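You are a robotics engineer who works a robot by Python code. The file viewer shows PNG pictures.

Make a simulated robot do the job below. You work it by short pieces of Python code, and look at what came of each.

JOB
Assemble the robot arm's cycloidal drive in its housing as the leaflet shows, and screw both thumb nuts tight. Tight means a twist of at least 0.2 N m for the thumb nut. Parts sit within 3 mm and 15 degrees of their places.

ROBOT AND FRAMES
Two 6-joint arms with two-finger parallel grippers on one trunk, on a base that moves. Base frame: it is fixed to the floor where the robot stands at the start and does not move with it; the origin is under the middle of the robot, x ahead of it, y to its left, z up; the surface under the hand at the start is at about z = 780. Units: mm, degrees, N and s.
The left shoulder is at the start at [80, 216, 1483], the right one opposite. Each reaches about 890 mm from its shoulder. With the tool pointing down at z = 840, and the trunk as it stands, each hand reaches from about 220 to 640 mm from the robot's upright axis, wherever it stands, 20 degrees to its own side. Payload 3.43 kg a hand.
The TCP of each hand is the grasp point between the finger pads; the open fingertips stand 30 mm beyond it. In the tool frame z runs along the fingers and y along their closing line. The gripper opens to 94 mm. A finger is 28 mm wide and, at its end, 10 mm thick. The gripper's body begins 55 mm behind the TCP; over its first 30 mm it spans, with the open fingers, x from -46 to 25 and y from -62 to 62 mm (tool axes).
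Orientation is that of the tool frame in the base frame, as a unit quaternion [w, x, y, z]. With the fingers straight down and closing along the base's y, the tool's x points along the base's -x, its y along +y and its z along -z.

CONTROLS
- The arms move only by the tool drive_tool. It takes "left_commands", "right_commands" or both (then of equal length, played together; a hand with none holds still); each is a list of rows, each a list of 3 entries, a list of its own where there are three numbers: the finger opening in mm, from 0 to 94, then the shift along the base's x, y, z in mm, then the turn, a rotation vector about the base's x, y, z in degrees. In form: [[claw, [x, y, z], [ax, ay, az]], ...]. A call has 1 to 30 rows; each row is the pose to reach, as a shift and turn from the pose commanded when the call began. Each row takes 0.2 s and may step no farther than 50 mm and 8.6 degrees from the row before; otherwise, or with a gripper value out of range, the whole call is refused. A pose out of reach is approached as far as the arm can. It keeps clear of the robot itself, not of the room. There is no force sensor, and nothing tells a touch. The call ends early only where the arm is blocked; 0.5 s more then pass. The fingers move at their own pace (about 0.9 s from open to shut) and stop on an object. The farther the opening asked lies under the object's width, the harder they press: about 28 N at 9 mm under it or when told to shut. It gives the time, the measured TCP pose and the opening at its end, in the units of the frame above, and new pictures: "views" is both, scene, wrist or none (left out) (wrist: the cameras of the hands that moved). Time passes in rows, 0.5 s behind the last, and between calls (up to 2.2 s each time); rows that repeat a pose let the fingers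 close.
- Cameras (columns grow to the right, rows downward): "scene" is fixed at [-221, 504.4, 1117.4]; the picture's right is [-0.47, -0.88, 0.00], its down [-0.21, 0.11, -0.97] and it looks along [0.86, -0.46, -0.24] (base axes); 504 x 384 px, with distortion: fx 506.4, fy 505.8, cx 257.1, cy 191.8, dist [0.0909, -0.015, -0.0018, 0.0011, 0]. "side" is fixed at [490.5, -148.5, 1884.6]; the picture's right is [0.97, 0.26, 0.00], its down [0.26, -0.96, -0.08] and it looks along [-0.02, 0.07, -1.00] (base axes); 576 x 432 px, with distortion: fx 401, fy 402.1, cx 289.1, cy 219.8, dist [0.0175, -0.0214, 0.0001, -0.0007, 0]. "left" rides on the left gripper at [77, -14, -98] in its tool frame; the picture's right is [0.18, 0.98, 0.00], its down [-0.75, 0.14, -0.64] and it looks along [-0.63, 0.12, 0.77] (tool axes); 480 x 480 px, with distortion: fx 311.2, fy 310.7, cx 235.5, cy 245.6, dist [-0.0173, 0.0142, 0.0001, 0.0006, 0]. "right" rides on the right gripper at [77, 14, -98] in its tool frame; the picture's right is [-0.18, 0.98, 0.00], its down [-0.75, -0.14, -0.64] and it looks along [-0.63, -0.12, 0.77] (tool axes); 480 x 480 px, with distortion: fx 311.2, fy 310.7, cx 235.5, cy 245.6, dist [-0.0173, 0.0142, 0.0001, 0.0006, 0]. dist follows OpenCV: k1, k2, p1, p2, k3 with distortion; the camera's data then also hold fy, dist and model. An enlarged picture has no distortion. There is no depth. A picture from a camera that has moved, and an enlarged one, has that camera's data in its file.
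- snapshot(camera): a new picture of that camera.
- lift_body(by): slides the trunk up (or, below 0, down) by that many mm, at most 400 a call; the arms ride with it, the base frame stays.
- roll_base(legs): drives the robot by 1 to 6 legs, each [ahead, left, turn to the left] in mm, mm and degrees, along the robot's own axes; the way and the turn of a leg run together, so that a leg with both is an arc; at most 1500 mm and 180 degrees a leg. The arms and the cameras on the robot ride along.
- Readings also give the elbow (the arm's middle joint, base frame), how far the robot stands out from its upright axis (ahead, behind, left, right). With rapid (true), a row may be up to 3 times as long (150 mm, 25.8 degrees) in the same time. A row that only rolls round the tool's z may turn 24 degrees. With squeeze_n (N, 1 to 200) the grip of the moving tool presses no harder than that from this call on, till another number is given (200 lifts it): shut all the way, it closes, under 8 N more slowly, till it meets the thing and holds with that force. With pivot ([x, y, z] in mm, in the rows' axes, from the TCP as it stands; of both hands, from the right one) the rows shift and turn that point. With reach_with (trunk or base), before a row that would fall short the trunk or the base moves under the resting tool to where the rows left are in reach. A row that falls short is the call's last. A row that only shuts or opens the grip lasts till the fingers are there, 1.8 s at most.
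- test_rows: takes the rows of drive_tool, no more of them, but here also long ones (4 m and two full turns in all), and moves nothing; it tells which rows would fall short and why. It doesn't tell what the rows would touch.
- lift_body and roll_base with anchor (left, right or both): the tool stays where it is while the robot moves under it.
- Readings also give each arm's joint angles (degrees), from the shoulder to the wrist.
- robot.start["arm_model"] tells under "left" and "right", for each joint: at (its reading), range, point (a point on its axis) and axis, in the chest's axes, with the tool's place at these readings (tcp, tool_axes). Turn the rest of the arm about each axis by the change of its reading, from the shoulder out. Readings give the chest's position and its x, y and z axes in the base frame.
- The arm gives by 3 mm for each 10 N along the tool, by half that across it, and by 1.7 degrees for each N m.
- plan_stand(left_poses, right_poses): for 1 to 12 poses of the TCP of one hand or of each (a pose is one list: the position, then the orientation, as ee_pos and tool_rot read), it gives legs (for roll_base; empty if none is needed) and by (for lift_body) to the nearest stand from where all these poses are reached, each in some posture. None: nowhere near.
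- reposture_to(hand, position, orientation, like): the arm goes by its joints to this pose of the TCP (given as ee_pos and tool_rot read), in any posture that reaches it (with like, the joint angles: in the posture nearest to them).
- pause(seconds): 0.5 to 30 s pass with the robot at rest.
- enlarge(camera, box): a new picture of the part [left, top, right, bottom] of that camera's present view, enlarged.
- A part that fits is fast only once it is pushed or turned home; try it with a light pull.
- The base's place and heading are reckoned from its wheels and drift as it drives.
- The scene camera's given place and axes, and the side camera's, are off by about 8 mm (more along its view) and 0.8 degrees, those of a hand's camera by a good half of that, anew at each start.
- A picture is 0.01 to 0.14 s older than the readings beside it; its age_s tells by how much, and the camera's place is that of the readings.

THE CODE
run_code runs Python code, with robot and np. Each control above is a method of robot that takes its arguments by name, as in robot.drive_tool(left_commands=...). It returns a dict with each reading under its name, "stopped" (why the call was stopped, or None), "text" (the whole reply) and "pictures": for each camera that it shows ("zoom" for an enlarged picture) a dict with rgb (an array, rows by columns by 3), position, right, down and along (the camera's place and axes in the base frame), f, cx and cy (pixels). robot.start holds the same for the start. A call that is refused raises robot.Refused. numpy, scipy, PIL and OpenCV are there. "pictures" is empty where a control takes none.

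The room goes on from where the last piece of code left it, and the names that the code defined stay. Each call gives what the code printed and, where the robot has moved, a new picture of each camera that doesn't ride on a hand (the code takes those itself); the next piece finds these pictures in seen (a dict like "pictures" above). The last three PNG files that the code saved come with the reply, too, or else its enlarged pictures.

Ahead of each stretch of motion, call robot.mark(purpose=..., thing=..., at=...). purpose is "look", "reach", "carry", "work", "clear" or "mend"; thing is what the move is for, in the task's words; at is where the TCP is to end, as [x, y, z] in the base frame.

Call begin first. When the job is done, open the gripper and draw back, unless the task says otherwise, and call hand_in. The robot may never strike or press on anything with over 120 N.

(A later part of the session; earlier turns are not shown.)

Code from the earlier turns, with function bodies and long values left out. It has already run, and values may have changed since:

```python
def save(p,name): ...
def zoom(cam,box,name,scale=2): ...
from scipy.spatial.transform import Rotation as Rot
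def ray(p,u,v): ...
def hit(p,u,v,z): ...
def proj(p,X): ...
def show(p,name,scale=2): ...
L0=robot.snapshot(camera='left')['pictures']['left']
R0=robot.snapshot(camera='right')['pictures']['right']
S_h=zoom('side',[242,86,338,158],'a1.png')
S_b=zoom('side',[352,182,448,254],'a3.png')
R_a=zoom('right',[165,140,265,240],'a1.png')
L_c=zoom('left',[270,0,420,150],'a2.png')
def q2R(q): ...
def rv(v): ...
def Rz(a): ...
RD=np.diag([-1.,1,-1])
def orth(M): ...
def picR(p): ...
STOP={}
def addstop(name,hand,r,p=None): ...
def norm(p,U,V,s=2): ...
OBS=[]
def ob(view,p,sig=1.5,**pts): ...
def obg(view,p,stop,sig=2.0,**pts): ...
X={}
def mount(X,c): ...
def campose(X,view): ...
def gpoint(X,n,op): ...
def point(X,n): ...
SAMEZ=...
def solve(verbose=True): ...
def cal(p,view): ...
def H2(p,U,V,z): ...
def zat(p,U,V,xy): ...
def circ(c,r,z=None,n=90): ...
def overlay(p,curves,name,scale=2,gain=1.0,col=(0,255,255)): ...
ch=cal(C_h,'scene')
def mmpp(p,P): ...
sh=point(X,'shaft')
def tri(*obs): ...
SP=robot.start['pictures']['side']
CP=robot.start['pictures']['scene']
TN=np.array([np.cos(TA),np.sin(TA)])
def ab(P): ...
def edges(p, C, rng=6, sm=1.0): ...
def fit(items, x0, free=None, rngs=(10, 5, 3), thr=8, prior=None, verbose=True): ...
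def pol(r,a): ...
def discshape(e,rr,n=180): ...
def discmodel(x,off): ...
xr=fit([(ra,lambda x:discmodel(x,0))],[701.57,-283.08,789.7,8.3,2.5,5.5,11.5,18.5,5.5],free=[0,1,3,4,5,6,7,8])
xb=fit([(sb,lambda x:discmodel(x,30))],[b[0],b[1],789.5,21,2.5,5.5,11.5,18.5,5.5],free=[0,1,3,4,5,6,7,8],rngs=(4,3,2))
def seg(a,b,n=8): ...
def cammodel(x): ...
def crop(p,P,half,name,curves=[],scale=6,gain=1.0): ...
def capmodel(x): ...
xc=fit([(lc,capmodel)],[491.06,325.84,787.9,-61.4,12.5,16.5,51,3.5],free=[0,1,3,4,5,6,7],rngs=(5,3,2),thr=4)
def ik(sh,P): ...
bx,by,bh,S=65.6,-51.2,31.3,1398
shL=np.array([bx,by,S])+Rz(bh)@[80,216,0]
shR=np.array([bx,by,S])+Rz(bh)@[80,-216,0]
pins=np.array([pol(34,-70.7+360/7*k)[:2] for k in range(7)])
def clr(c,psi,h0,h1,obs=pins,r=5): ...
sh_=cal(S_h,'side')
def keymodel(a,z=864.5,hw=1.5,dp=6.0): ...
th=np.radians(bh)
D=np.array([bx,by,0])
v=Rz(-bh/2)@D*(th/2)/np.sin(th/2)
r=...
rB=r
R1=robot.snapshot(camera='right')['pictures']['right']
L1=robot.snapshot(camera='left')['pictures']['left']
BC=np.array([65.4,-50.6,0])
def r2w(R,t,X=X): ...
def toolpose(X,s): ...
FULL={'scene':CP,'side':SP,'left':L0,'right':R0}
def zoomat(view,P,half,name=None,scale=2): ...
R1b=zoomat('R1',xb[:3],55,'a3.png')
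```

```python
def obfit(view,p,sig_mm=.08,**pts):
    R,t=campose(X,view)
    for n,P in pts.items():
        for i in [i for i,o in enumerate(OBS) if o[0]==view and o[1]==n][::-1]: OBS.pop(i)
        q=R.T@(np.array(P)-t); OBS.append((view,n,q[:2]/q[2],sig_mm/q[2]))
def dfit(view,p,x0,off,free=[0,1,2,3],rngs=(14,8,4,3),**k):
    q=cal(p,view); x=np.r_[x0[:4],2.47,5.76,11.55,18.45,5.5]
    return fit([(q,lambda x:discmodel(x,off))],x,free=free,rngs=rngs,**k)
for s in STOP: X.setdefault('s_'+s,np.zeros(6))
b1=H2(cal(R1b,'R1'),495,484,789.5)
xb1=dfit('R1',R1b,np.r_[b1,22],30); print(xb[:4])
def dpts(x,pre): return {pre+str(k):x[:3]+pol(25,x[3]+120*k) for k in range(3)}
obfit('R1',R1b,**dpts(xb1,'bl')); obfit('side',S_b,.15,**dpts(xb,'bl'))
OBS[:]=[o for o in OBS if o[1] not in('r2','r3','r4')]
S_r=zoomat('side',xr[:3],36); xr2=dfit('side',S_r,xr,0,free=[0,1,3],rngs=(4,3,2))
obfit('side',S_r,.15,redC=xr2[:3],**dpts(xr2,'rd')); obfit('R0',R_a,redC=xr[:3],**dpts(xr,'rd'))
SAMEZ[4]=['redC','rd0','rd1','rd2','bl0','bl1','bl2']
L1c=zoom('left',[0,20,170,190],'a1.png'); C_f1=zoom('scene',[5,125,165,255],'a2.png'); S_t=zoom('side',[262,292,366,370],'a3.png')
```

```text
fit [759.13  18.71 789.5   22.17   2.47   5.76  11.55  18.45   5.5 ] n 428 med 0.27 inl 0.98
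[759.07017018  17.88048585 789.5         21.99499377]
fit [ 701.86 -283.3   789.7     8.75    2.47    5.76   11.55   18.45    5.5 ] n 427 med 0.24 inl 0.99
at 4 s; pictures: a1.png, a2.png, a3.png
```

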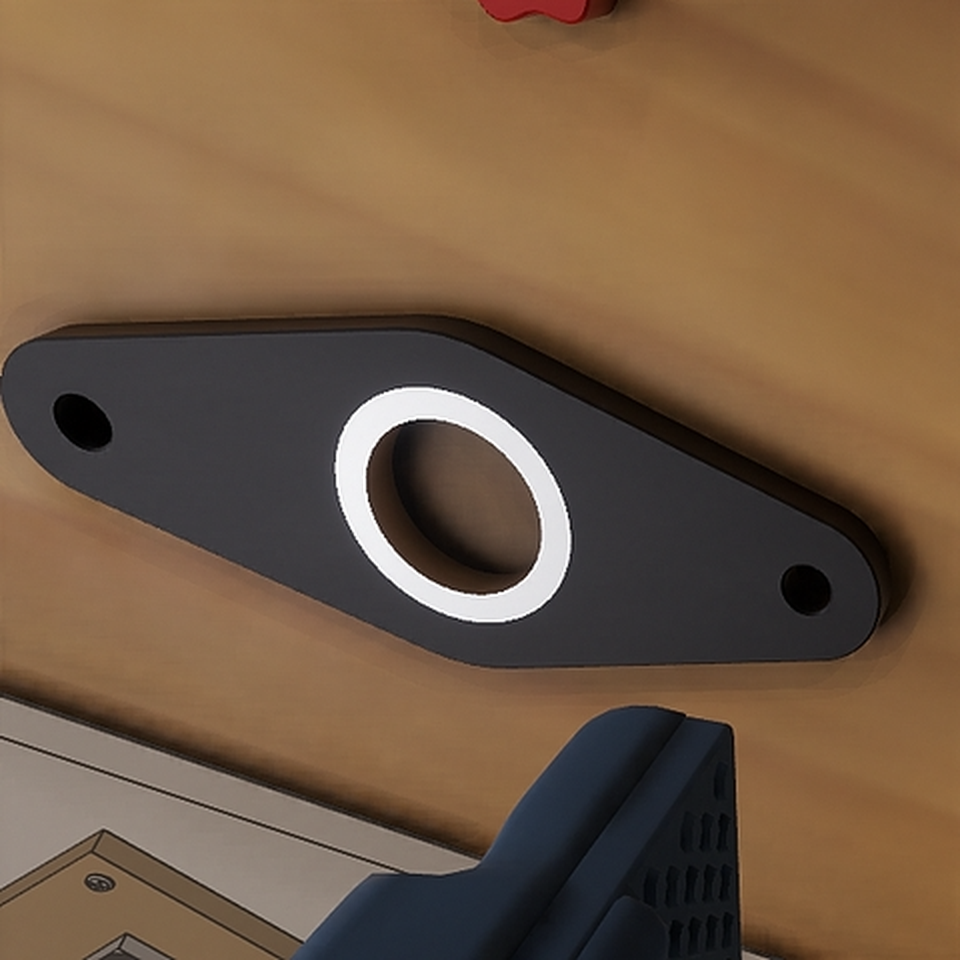

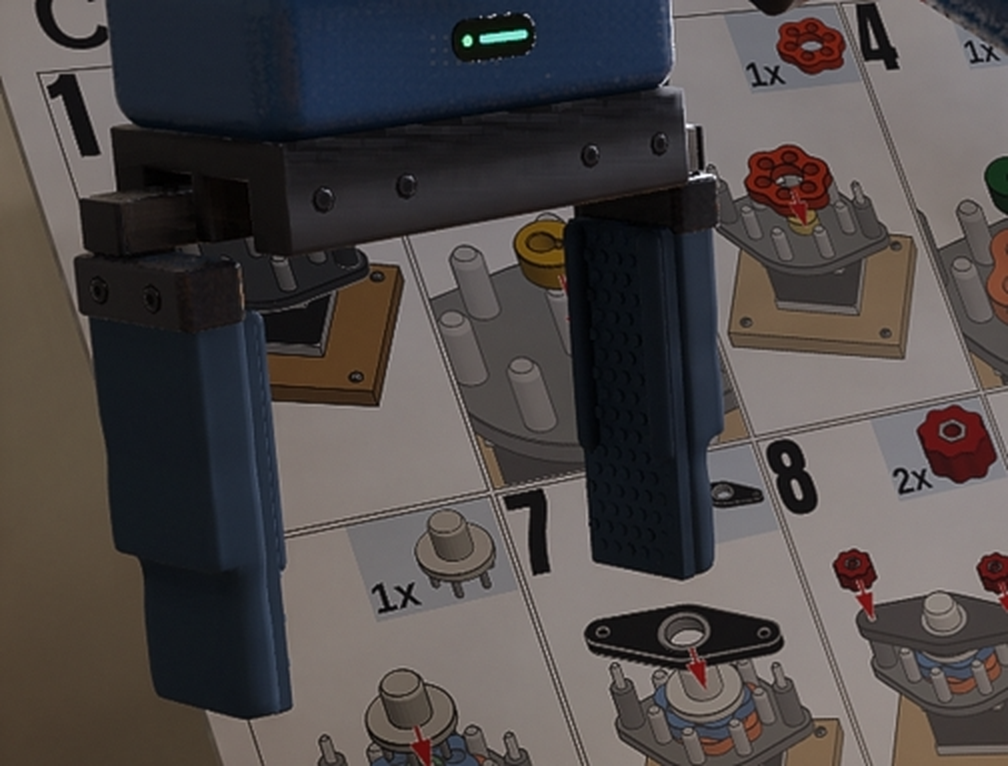

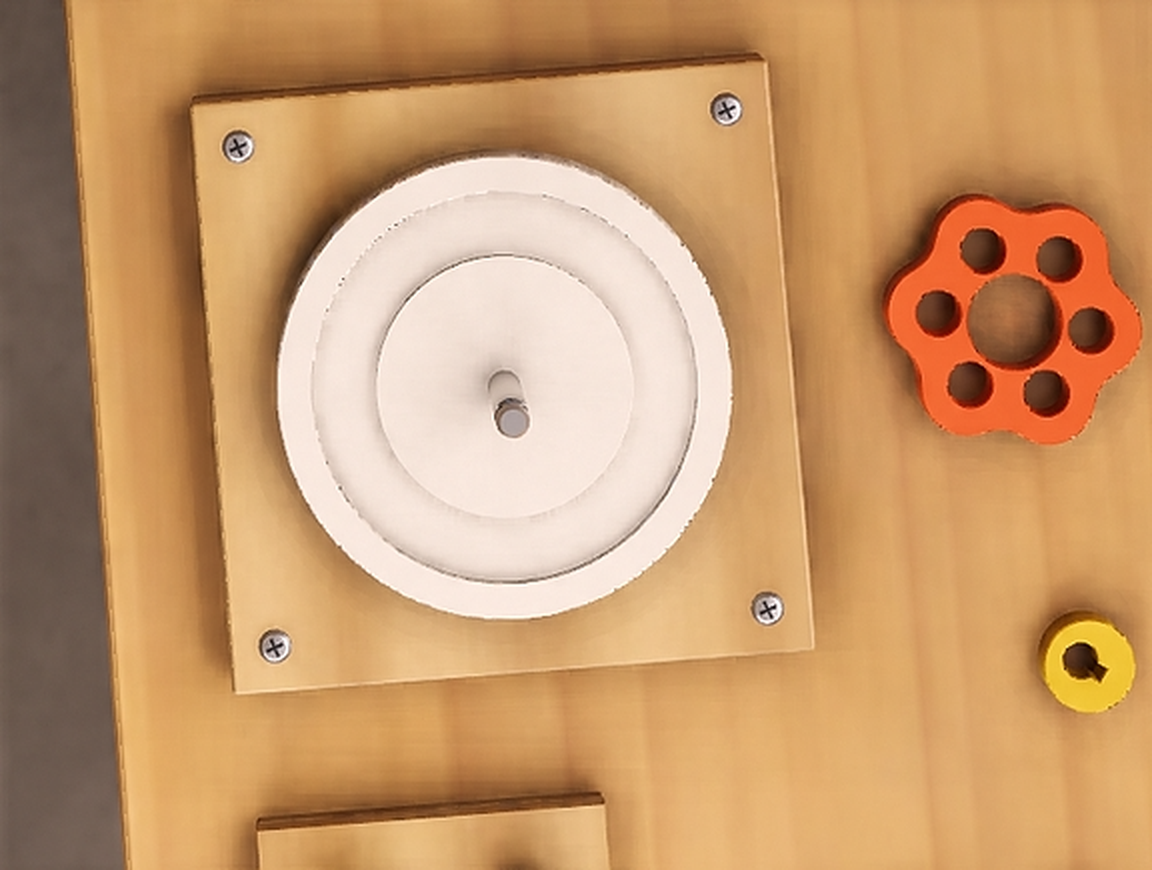

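```python
ob('side',S_t,t4=(237,147),t2=(726,109),t3=(767,609),t1=(275,646),tS=(513,421))
obg('scene',C_f1,'L1',np_=(291,711),nm=(684,579),fm=(593,559),p2=(323,199),p1=(406,186),m1=(590,155),m2=(659,143))
ob('L1',L1c,capA=(805,590),capB=(82,422))
q=cal(L1c,'L1'); c0=H2(q,453,505,787.9); xc1=fit([(q,capmodel)],np.r_[c0,xc[3:]],free=[0,1,3],rngs=(6,3,2),thr=4); print(xc[:4])
cpts=lambda x:dict(capC=x[:3]+[0,0,.3],capB=x[:3]+pol(51.1,x[3]),capA=x[:3]-pol(51.1,x[3]))
obfit('L1',L1c,**cpts(xc1)); obfit('L0',L_c,**cpts(xc))
solve()
CMD={h:dict(R=Rz(31.3)@RD,t=np.array(STOP[s]['t']),o=94.) for h,s in(('left','L1'),('right','R1'))}
for h in CMD: CMD[h]['t']=np.array(rB[h+'_ee_pos'])*.5+STOP[h[0].upper()+'1']['t']*.5
def w2r(R,t):
    o=X['odo']; Q=Rz(-o[2]); return Q@R,Q@(np.array(t,float)-BC-[o[0],o[1],0])+BC
def yaw(R): M=R@RD; return np.degrees(np.arctan2(M[1,0],M[0,0]))
from scipy.interpolate import PchipInterpolator
def plan(hand,wps,step=42,ang=8.0,nmin=1,n=None):
    # wps: list of (pos, yaw, opening) in the reading frame, smooth path through them
    c=CMD[hand]; y0=c.setdefault('yaw',yaw(c['R']))
    K=np.array([np.r_[c['t'],y0,c['o']]]+[np.r_[p,y,o] for p,y,o in wps])
    d=np.maximum(np.maximum(np.linalg.norm(np.diff(K[:,:3],axis=0),axis=1)/step,np.abs(np.diff(K[:,3]))/ang),1e-3)
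    s=np.r_[0,np.cumsum(d)]; f=PchipInterpolator(s,K,axis=0)
    N=max(nmin,int(np.ceil(s[-1]))) if n is None else n
    while True:
        u=np.linspace(0,1,N+1); u=.55*u+.45*(3*u*u-2*u**3); Q=f(u*s[-1]); D=np.diff(Q,axis=0)
        if n is not None or (np.linalg.norm(D[:,:3],axis=1).max()<=min(49,step*1.3) and np.abs(D[:,3]).max()<=8.5): break
        N+=1
    return Q[1:]
def rows_of(hand,Q):
    c=CMD[hand]; return [[float(np.clip(q[4],0,94)),(q[:3]-c['t']).round(3).tolist(),[0,0,round(float(q[3]-c['yaw']),3)]] for q in Q]
LAST={}
def run(**kw):
    Qs={h:kw.pop(h) for h in('left','right') if h in kw}
    r=robot.drive_tool(**{h+'_commands':rows_of(h,Q) for h,Q in Qs.items()},**kw)
    for h,Q in Qs.items():
        q=Q[-1]; CMD[h].update(t=q[:3].copy(),yaw=q[3],o=q[4],R=Rz(q[3])@RD)
        Rm=q2R(r[h+'_tool_rot'])
        print(h,'n',len(Q),'t',r['time_s'],'cmd',q.round(2),'err',(np.array(r[h+'_ee_pos'])-q[:3]).round(1),np.degrees(Rot.from_matrix(Rm@CMD[h]['R'].T).as_rotvec()).round(2),'open',r[h+'_opening'],'J',r[h+'_joint angles'],'trunk',r['chest position'][2])
    if r['stopped']: print('STOPPED',r['stopped'],r['text'])
    LAST['r']=r; return r
def stop(name,hand,img=None):
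    p=robot.snapshot(camera=hand)['pictures'][hand]; addstop(name,hand,LAST['r'],p); X['s_'+name]=np.zeros(6)
    if img: show(p,img)
    return p
def W2(P): return w2r(np.eye(3),P)[1]
yel=X['p_yel'].copy(); tgt=W2([yel[0],yel[1],846])
Q=plan('right',[(np.r_[CMD['right']['t'][:2]*.35+tgt[:2]*.65-TN*12,935],18,50),(tgt,12.3,38)])
print(robot.test_rows(right_commands=rows_of('right',Q))['text']); print([ab(q[:3]).tolist() for q in Q])
```

```text
fit [491.   325.97 787.9  -61.38  12.32  16.5   51.1    3.8 ] n 244 med 0.24 inl 0.97
[491.31700815 325.84142671 787.9        -61.451137  ]
rms 0.45 [('scene', 'P3', [-2.7, 0.6]), ('R0', 'G:R0:fp', [0.0, -3.1])]
c_left [ 1.11  1.45  3.64 -0.15 -0.34 -0.19]
c_right [ 2.73  0.53  8.12 -0.48  0.26 -0.48]
c_scene [-1.82  0.53 26.27  0.47 -1.05 -0.16]
c_side [-1.61  4.87  1.58  0.39 -0.09 -0.08]
H [401.97 181.06 -70.74  33.88 868.15  50.99 889.53 870.09]
G [ 13.73   0.98  29.95  24.61  21.55  39.33 -64.17]
s_L0 [ 0.13  0.19  0.05 -0.05  0.    0.06]
s_R0 [-0.21 -0.12  0.17  0.   -0.02 -0.03]
p_s1 [344.53 212.4  793.13]
p_s2 [427.3  241.53 793.14]
p_s3 [459.49 149.11 793.14]
p_s4 [376.66 120.15 793.15]
p_capA [467.1  370.39 788.25]
p_capB [515.92 280.81 788.23]
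p_capC [491.52 325.61 788.52]
p_nut1 [357.96 291.49 791.62]
p_nut2 [418.18 301.01 791.62]
p_w1 [521.9   43.87 788.28]
p_w2 [542.45  73.6  788.29]
p_w3 [572.1   53.09 788.29]
p_wC [546.98  48.44 800.63]
p_outT [427.7   35.19 827.27]
p_yel [ 739.17 -357.15  789.34]
p_redC [ 701.87 -283.32  789.67]
p_grn [ 486.93 -148.99  789.36]
p_t1 [ 548.61 -401.35  799.02]
p_t2 [ 620.76 -251.38  799.01]
p_t4 [ 509.56 -290.33  799.01]
p_tS [ 584.62 -326.19  855.96]
p_bush [ 498.63 -231.61  815.49]
p_r2 [ 810.67 -299.09  987.11]
p_r3 [ 669.35 -433.76 1035.63]
p_r4 [ 646.85 -229.51  845.97]
p_t3 [ 659.68 -362.65  799.01]
odo [-0.01 -0.11 -0.07]
s_R1 [ 0.   -0.01  0.03  0.   -0.   -0.02]
s_L1 [-0.    0.01 -0.22 -0.   -0.05  0.02]
p_bl0 [782.34  27.12 789.66]
p_bl1 [739.49  33.11 789.67]
p_bl2 [755.72  -6.99 789.67]
p_rd0 [ 726.57 -279.51  789.67]
p_rd1 [ 686.23 -263.82  789.67]
p_rd2 [ 692.81 -306.6   789.67]
right hand would fall short: row 2, 3 (row 2: joint 5 at its end (1 is at the shoulder); short by 12.0 mm and 1.0 degrees; another posture of the arm reaches the last pose; with reach_with the robot looks for a place from which the rows are in reach)
[[660.0, -227.1, 983.3], [649.3, -260.3, 980.6], [637.8, -298.5, 975.1], [626.3, -340.0, 966.6], [615.2, -382.6, 955.5], [604.8, -424.7, 942.6], [595.5, -464.7, 928.4], [588.9, -501.5, 908.3], [584.6, -533.8, 885.3], [581.9, -560.6, 863.5], [580.3, -580.6, 846.0]]
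at 4 s; pictures: scene, side
```

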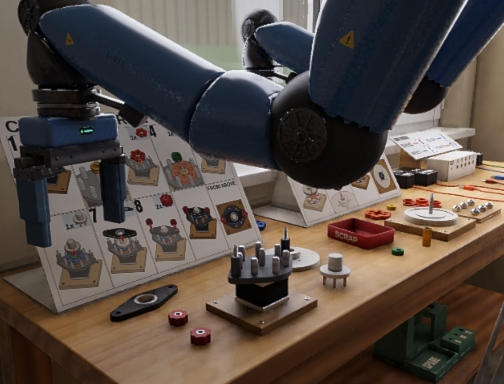

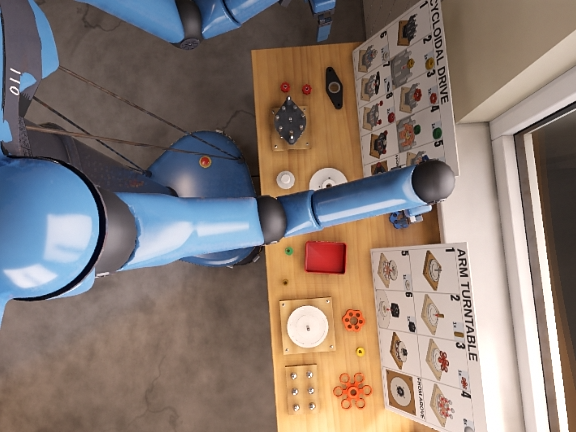

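```python
for k in('p_r2','p_r3','p_r4'): X.pop(k)
def ok(hand,Q):
    t=robot.test_rows(**{hand+'_commands':rows_of(hand,Q)})['text']; print(t); return 'fall short' not in t or 'would fall short: none' in t
Q=plan('right',[(np.r_[(CMD['right']['t'][:2]+tgt[:2])/2-TN*15,912],21,60),(tgt,12.3,38)])
print([ab(q[:3]).tolist() for q in Q])
if ok('right',Q):
    robot.mark(purpose='reach',thing='yellow cam',at=[739,-357,811])
    run(right=Q); R2=stop('R2','right','a1.png'); R2y=zoomat('R2',yel,40,'a2.png')
```

```text
[[661.1, -223.6, 975.2], [651.4, -252.8, 964.0], [640.4, -287.4, 950.8], [628.6, -325.8, 936.3], [616.6, -366.4, 921.1], [604.9, -408.0, 905.7], [596.0, -449.5, 890.8], [589.6, -489.4, 876.9], [585.3, -525.8, 864.4], [582.3, -556.8, 854.0], [580.3, -580.6, 846.0]]
every row is in reach
right n 11 t 6.7 cmd [ 739.56 -356.21  846.     12.3    38.  ] err [-0.8 -0.4  0.5] [-0.02  0.23 -0.48] open 38.0 J [49.5, 28.5, 0.0, 59.6, 0.0, -88.3, -30.2] trunk 1399.9
R2 cam-vs-reading [ 0.04  0.24 -2.49] [ 0.1  -0.01  0.14]
at 7 s; pictures: scene, side, a1.png, a2.png
```

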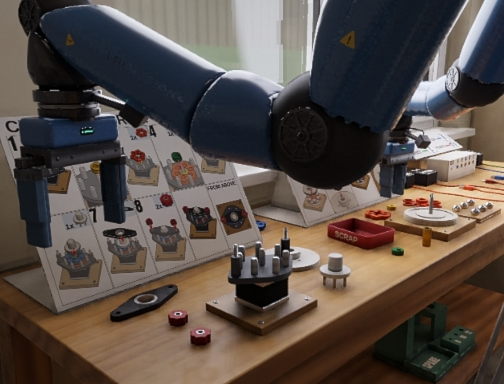

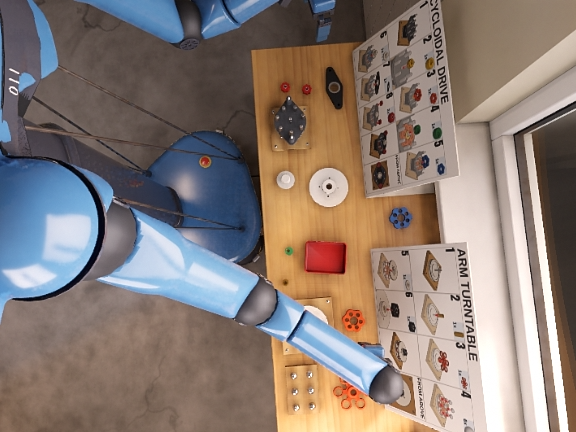

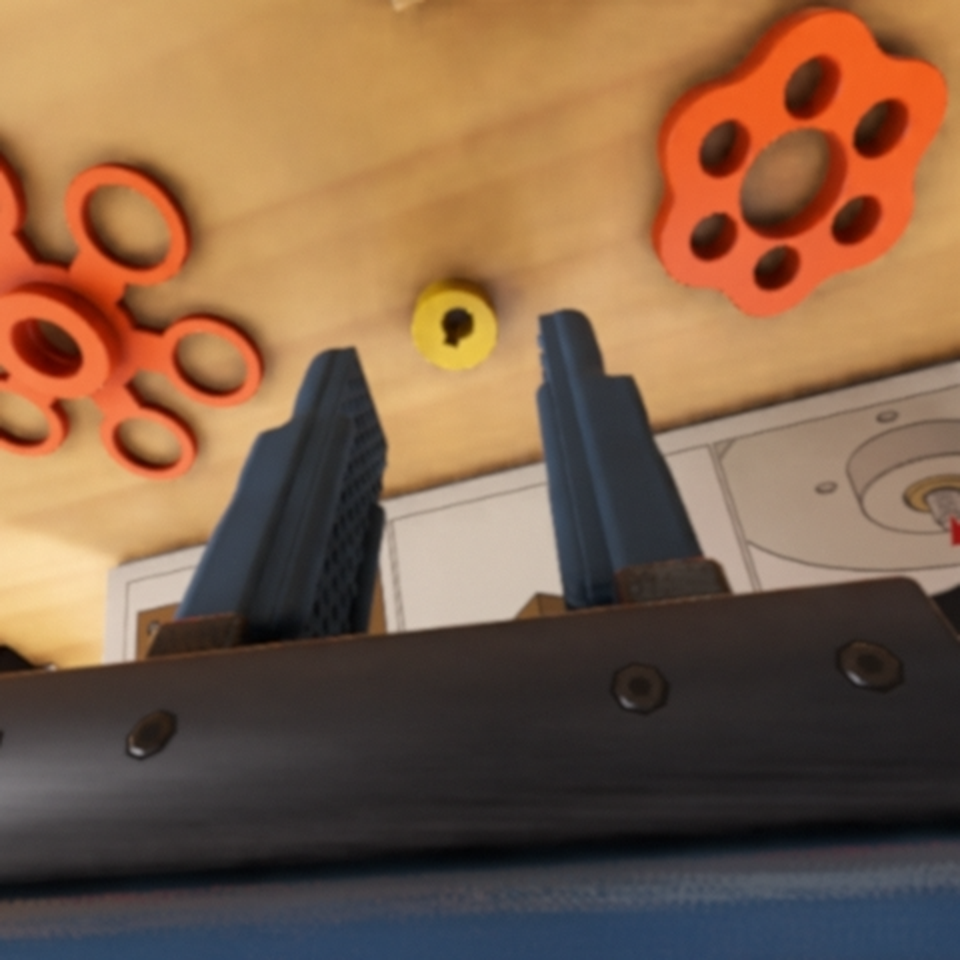

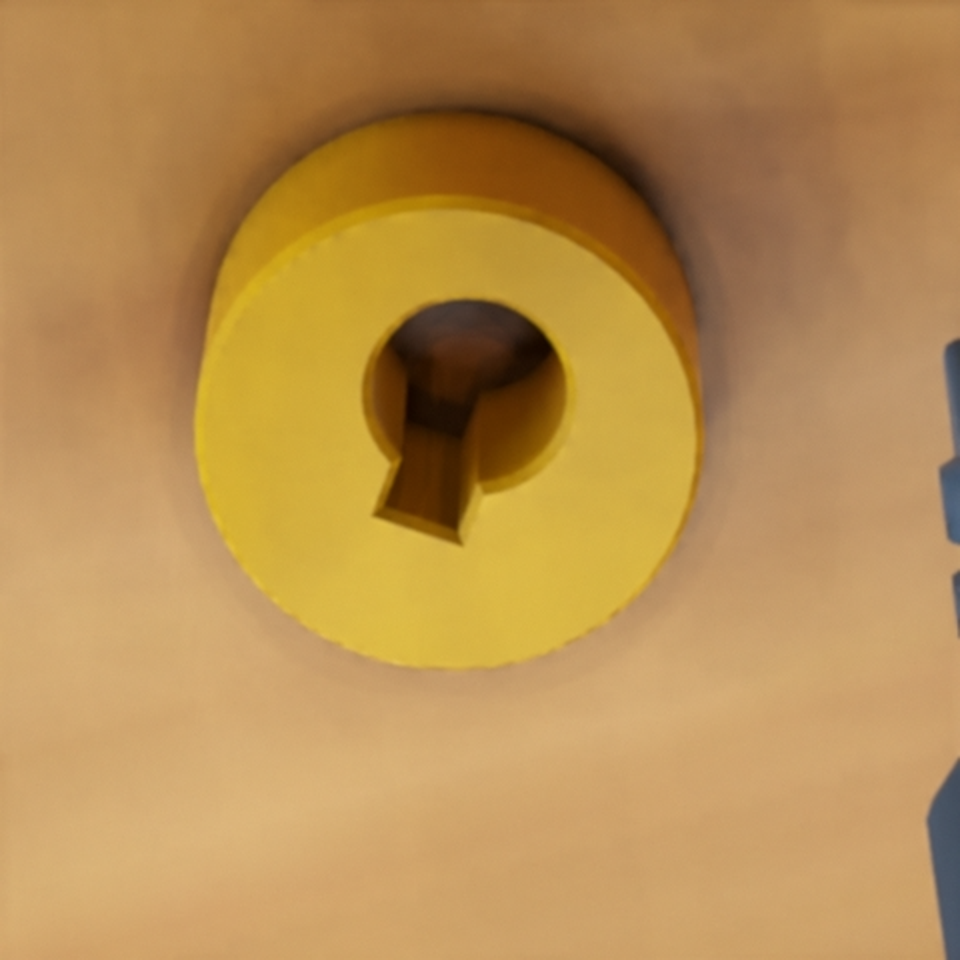

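```python
R2r=zoomat('R2',xr[:3],88); R2f=zoom('right',[130,130,310,250],'a3.png')
q=cal(R2y,'R2'); y0=H2(q,469,396,789.34)
CAMP=[10.7,4.55,2.05,6.75]
xy2=fit([(q,cammodel)],np.r_[y0,-18,2.5,CAMP],free=[0,1,3,4,5,6,7,8],rngs=(8,4,3),thr=3)
overlay(q,cammodel(xy2),'a1.png')
xr3=dfit('R2',R2r,xr,0); overlay(cal(R2r,'R2'),discmodel(xr3,0),'a2.png')
```

```text
fit [ 735.49 -357.77  789.34  -20.88    2.44   10.7     4.49    1.85    6.55] n 112 med 0.38 inl 0.78
fit [ 700.58 -284.36  789.3     8.66    2.47    5.76   11.55   18.45    5.5 ] n 411 med 0.59 inl 0.7
at 7 s; pictures: a3.png, a1.png, a2.png
```

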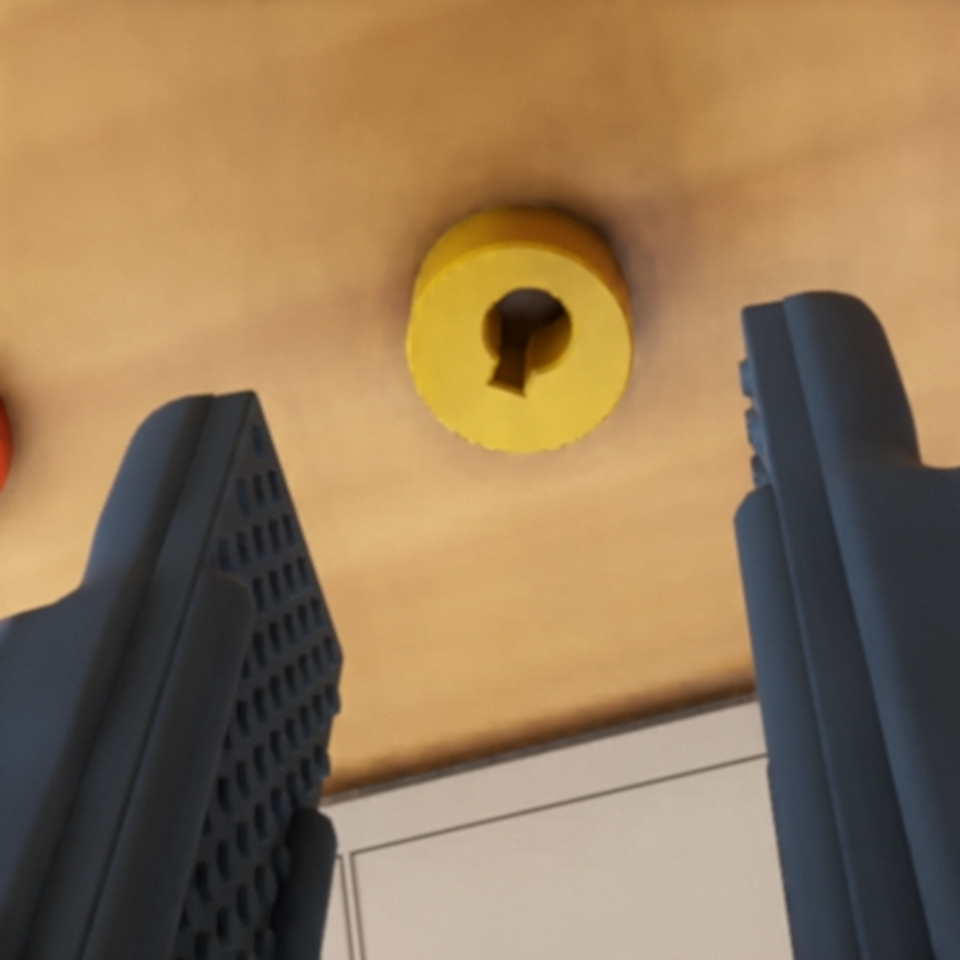

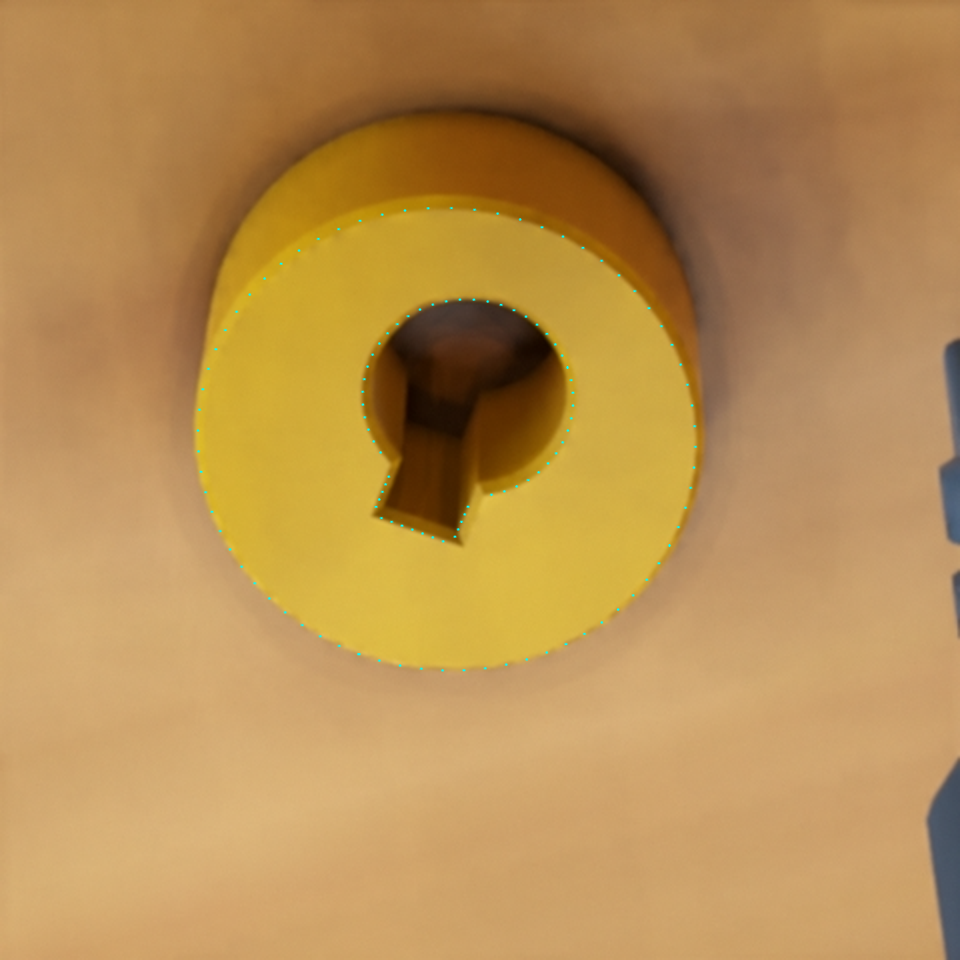

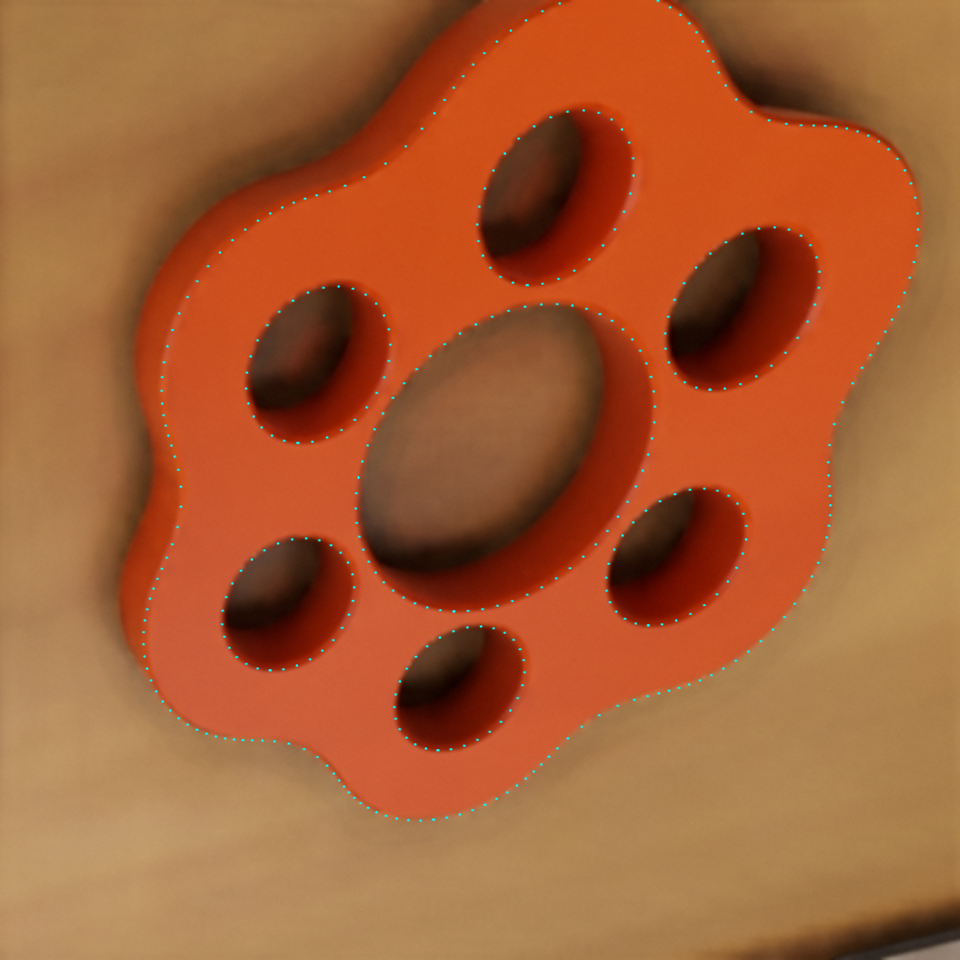

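```python
k=[H2(q,*u,789.34) for u in[(374,515),(463,545),(394,462),(483,493)]]
def ang(v): return np.degrees(np.arctan2(v[1],v[0]))
print('key',ang(k[1]-k[0])-90,ang(k[3]-k[2])-90,ang((k[0]+k[1])/2-xy2[:3]),np.linalg.norm(k[1]-k[0]))
obfit('R2',R2r,redC=xr3[:3],**dpts(xr3,'rd')); obfit('R2',R2y,yel=xy2[:3]+pol(xy2[4],xy2[3]))
obg('R2',R2f,'R2',nm=(252,391),fm=(342,660),np_=(742,307))
OBS[:]=[o for o in OBS if not(o[1]=='G:R0:fp' and o[0]=='R0')]
solve(False); print(X['c_right'].round(2),X['s_R2'].round(2),X['odo'].round(2),X['G'].round(2),X['p_yel'],X['p_redC'])
R,t=toolpose(X,'R2'); print(t,yaw(R),'cam in tool',R.T@(X['p_yel']-t))
```

```text
key -18.661003031705448 -19.071895520302377 -18.30294866129859 4.116689983578469
rms 0.4 [('scene', 'P3', [-2.7, 0.6])]
[ 2.85  0.59  8.13 -0.51  0.21 -0.38] [ 0.25  0.34  0.06  0.02 -0.01  0.02] [ 0.67 -0.48  0.  ] [ 13.66   0.97  29.95  24.51  21.57  39.36 -64.2 ] [ 739.41011577 -357.70172779  789.07095278] [ 702.00138194 -283.54624939  789.65326731]
[ 739.76947574 -356.56517717  845.31121273] 11.918097221066839 cam in tool [ 0.39317463 -1.11877754 56.24039009]
at 7 s; pictures: none, as the robot has not moved
```

```python
def rel(hand,d=(0,0,0),dy=0,o=None):
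    c=CMD[hand]; return (c['t']+np.array(d,float),c['yaw']+dy,c['o'] if o is None else o)
def grip(Q,o): return np.vstack([Q,np.r_[Q[-1][:4],o]])
d=X['p_yel']+[0,0,22]-t
Q=grip(plan('right',[rel('right',d*[1,1,.55],0,33),rel('right',d,0,31)],step=14),12)
print(Q.round(1))
run(right=Q); R3=stop('R3','right','a1.png')
R,t=toolpose(X,'R3'); R3y=zoomat('R3',t+R@[0,0,22],45,'a2.png')
```

```text
[[ 739.3 -357.1  835.7   12.3   34.9]
 [ 739.2 -357.3  822.    12.3   32.2]
 [ 739.2 -357.3  811.8   12.3   31. ]
 [ 739.2 -357.3  811.8   12.3   12. ]]
right n 4 t 8.3 cmd [ 739.2  -357.35  811.76   12.3    12.  ] err [-0.8 -1.1 -1.6] [-0.22 -0.14 -0.24] open 20.9 J [49.6, 29.8, 0.0, 51.1, -0.1, -80.7, -30.3] trunk 1399.9
R3 cam-vs-reading [-1.45  1.13 -0.33] [-0.06 -0.06  0.04]
at 8 s; pictures: scene, side, a1.png, a2.png
```

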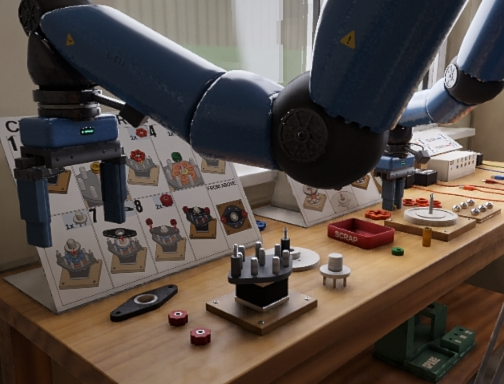

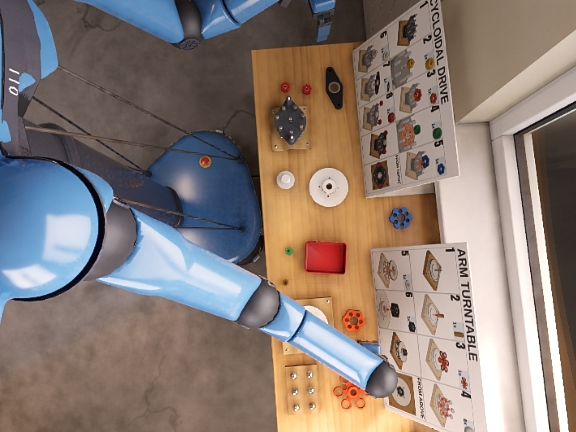

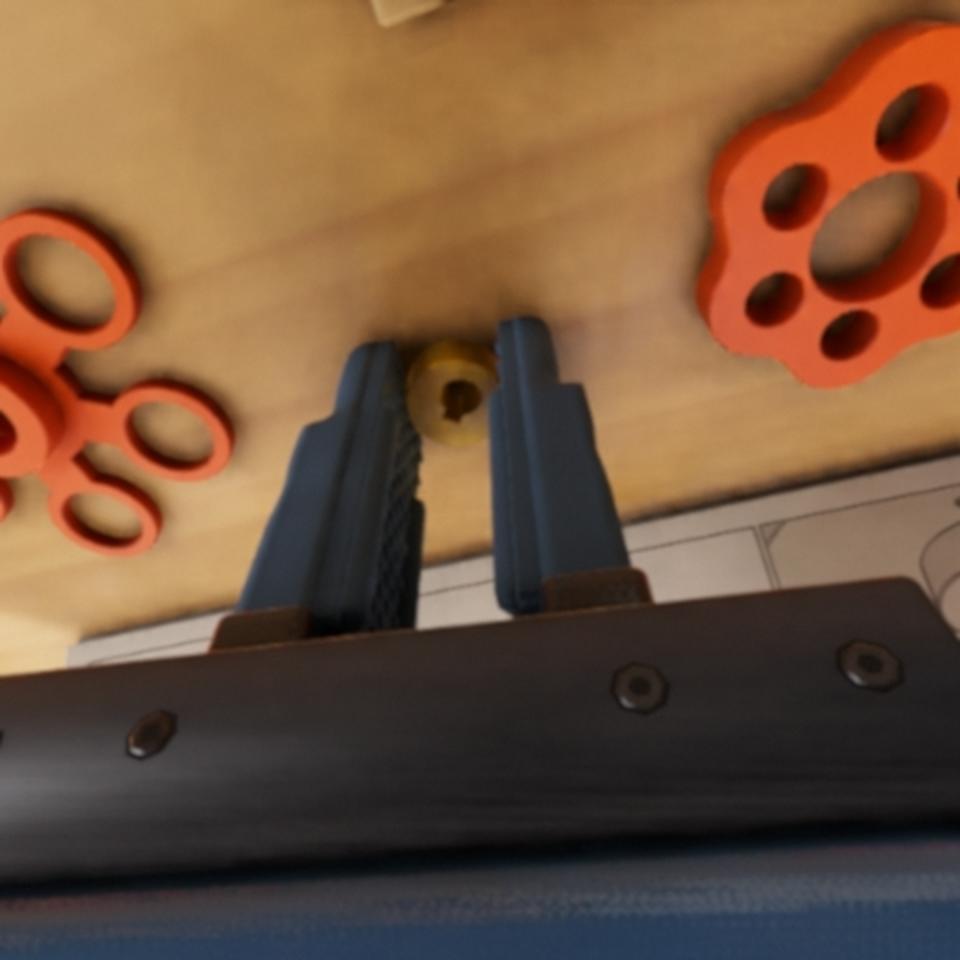

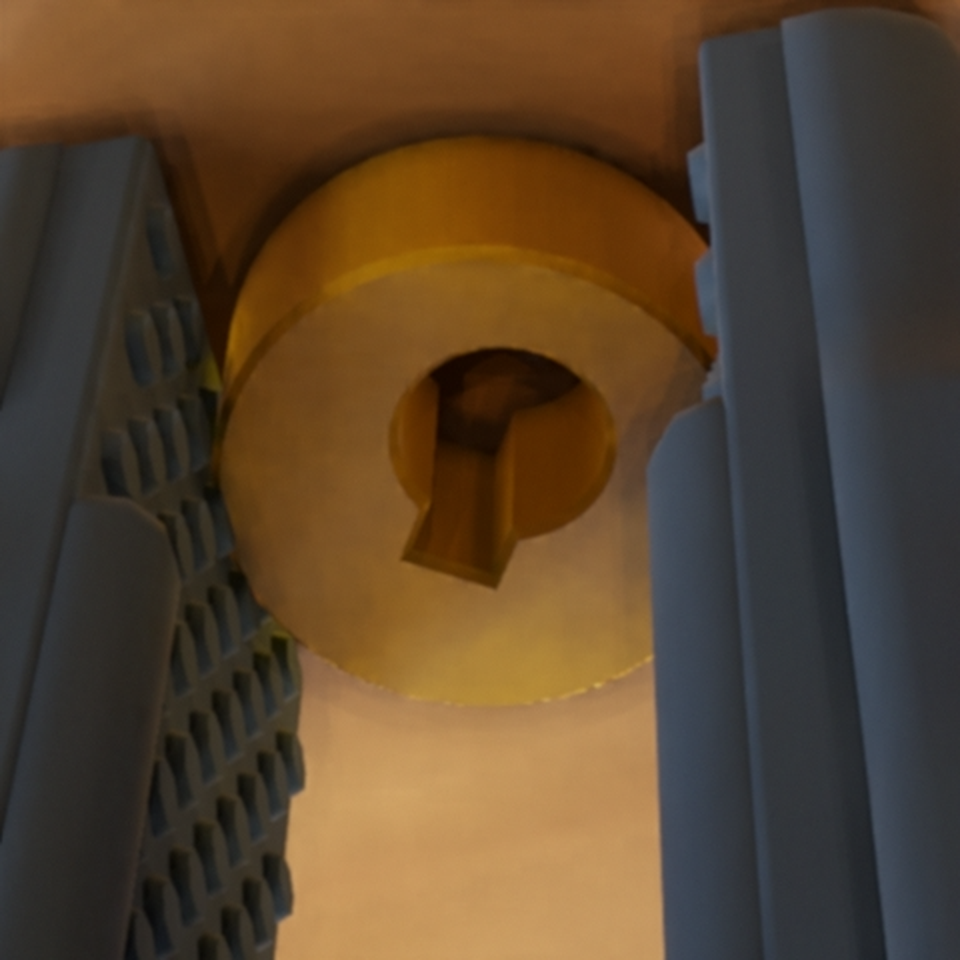

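```python
R3r=zoomat('R3',xr[:3],95); xr4=dfit('R3',R3r,xr,0,rngs=(20,12,6,3))
obfit('R3',R3r,redC=xr4[:3],**dpts(xr4,'rd')); obg('R3',R3y,'R3',4,nm=(147,137),np_=(700,45))
solve(False); R,t=toolpose(X,'R3'); print(t,yaw(R),X['s_R3'].round(2),X['p_redC'])
def arc(c,r,a0,a1,n=20):
    a=np.radians(np.linspace(a0,a1,n)); return np.array(c)+np.stack([r*np.cos(a),r*np.sin(a),0*a],1)
def heldcam(x,psi):
    c=np.array(x[:3]); o=c+pol(x[4],x[3]); m=cammodel(x)
    return [arc(o,x[5],psi+130,psi+230,25),arc(o,x[5],psi-50,psi+30,25)]+m[1:]
def keyang(q,pts,z):
    k=[H2(q,*u,z) for u in pts]; return k,ang(k[1]-k[0])-90,ang(k[3]-k[2])-90
q=cal(R3y,'R3'); y0=H2(q,503,444,789.2)
xy3=fit([(q,lambda x:heldcam(x,12))],np.r_[y0,-18.6,2.5,10.7,4.5,2.05,6.75],free=[0,1,3],rngs=(5,3,2),thr=2)
overlay(q,heldcam(xy3,12),'a1.png',gain=1.4)
k,a1,a2=keyang(q,[(402,560),(497,589),(421,510),(517,539)],789.2); print(a1,a2,ang((k[0]+k[1])/2-xy3[:3]))
hy=R.T@(xy3[:3]-t); print('hole in tool',hy)
```

```text
fit [ 701.03 -283.85  788.1     8.77    2.47    5.76   11.55   18.45    5.5 ] n 304 med 0.77 inl 0.63
rms 0.41 [('scene', 'P3', [-2.7, 0.6])]
[ 739.2316245  -357.92950784  810.9719806 ] 12.044077033730492 [ 0.57  0.2   0.94  0.04  0.   -0.05] [ 701.94096552 -283.57696021  789.22035612]
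fit [ 737.2  -357.2   789.2   -18.74    2.5    10.7     4.5     2.05    6.75] n 95 med 0.58 inl 0.65
-18.320320452354636 -17.886876850224056 -18.59326584248584
hole in tool [ 1.8838532   1.2295557  21.76319689]
at 8 s; pictures: a1.png
```

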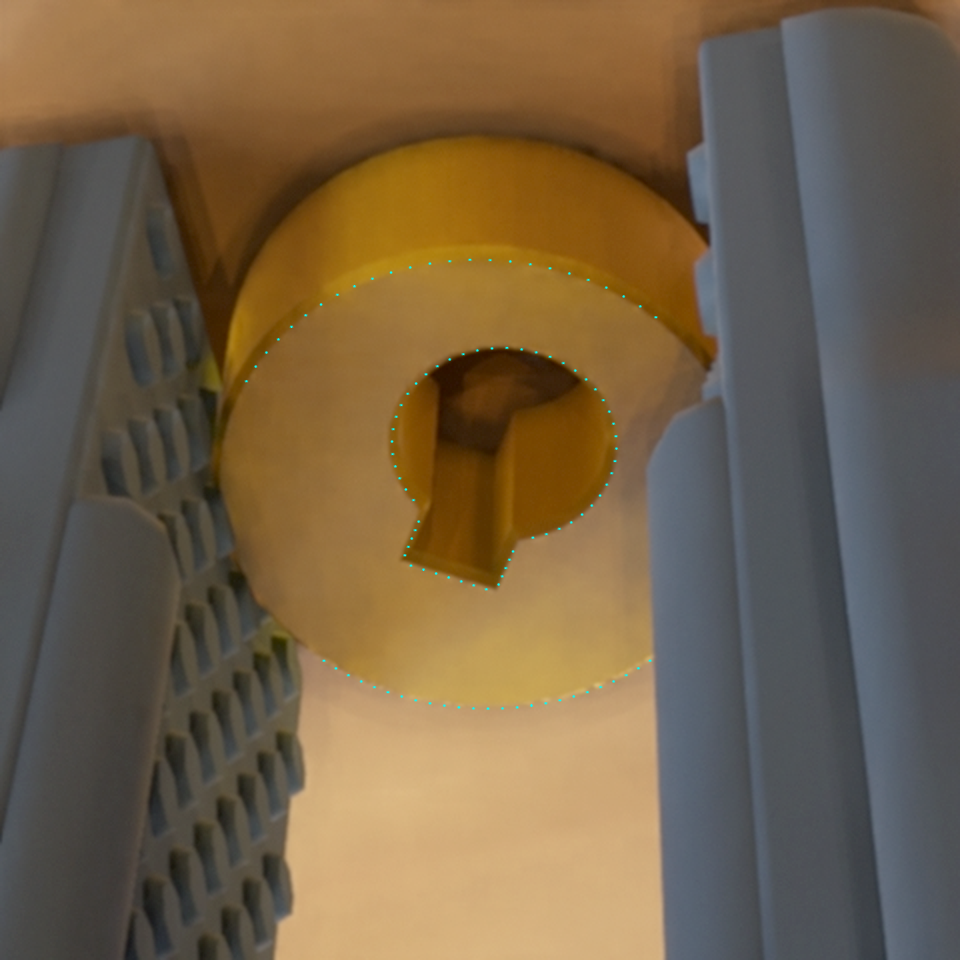

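```python
sh=point(X,'shaft'); KA=X['H'][2]
psi=KA+30.55; T=W2(np.r_[sh[:2],sh[2]+4+11]-Rz(psi)@RD@hy); c=CMD['right']['t']; u=(T-c)*[1,1,0]; u/=np.linalg.norm(u)
Q=plan('right',[(c+u*8+[0,0,40],12,12),(np.r_[(c+u*150)[:2],918],0,12),(np.r_[(T-u*110)[:2],938],psi+6,12),(np.r_[(T-u*18)[:2],932],psi,12),(T,psi,12)])
print(Q.round(0))
if ok('right',Q):
    robot.mark(purpose='carry',thing='yellow cam',at=[float(T[0]),float(T[1]),878])
    run(right=Q); R4=stop('R4','right'); R,t=toolpose(X,'R4')
    R4h=zoomat('R4',np.r_[sh[:2],868],115,'a1.png'); R4y=zoomat('R4',t+R@[0,0,22],45,'a2.png'); C4=zoomat('scene',sh+[0,0,3],32,'a3.png')
```

```text
[[ 737. -354.  838.   12.   12.]
 [ 732. -347.  860.   12.   12.]
 [ 720. -328.  879.   10.   12.]
 [ 701. -297.  898.    7.   12.]
 [ 677. -258.  912.    3.   12.]
 [ 654. -221.  919.   -1.   12.]
 [ 631. -185.  924.   -5.   12.]
 [ 606. -146.  927.   -9.   12.]
 [ 581. -106.  931.  -14.   12.]
 [ 556.  -65.  933.  -19.   12.]
 [ 531.  -25.  936.  -23.   12.]
 [ 506.   14.  937.  -27.   12.]
 [ 483.   51.  938.  -31.   12.]
 [ 461.   85.  938.  -34.   12.]
 [ 440.  119.  937.  -37.   12.]
 [ 421.  149.  935.  -40.   12.]
 [ 409.  168.  929.  -40.   12.]
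 [ 402.  180.  907.  -40.   12.]]
right hand would fall short: row 12, 13, 14 (row 12: joint 5 at its end (1 is at the shoulder); short by 35.0 mm and 3.0 degrees; another posture of the arm reaches the last pose; with reach_with the robot looks for a place from which the rows are in reach)
at 8 s; pictures: scene, side
```

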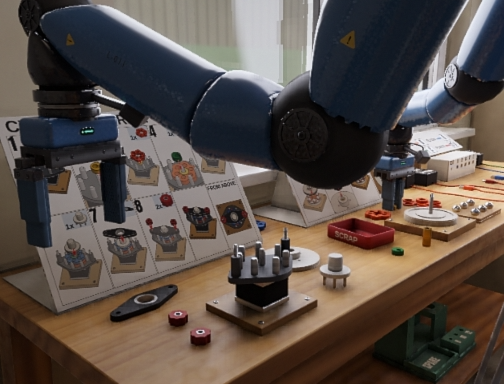

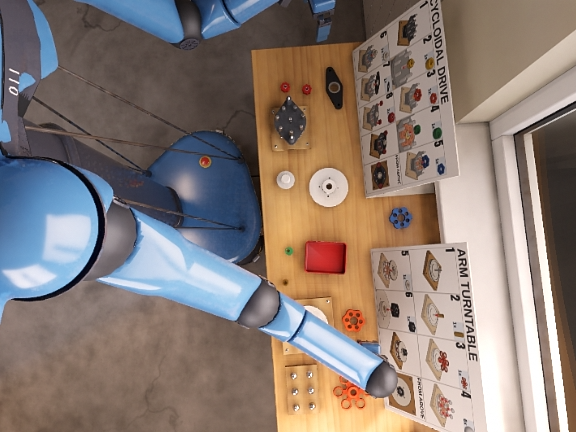

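```python
Q=plan('right',[(c+u*8+[0,0,40],12,12),(np.r_[(c+u*150)[:2],900],0,12),(np.r_[(T+pol(115,-45))[:2],928],psi+6,12),(np.r_[(T+pol(20,-45))[:2],928],psi,12),(T,psi,12)])
if ok('right',Q):
    robot.mark(purpose='carry',thing='yellow cam',at=[float(T[0]),float(T[1]),878])
    run(right=Q); R4=stop('R4','right'); R,t=toolpose(X,'R4')
    R4h=zoomat('R4',np.r_[sh[:2],868],115,'a1.png'); R4y=zoomat('R4',t+R@[0,0,22],45,'a2.png'); C4=zoomat('scene',sh+[0,0,3],32,'a3.png')
```

```text
every row is in reach
right n 18 t 12.4 cmd [401.83 179.51 906.72 -40.22  12.  ] err [-0.9 -0.3 -0.6] [-0.11  0.04 -0.02] open 20.9 J [-36.0, 8.7, 0.0, 99.5, 0.0, -108.4, 107.5] trunk 1399.9
R4 cam-vs-reading [ 0.05  0.26 -0.52] [-0.12  0.02  0.13]
at 12 s; pictures: scene, side, a1.png, a2.png, a3.png
```

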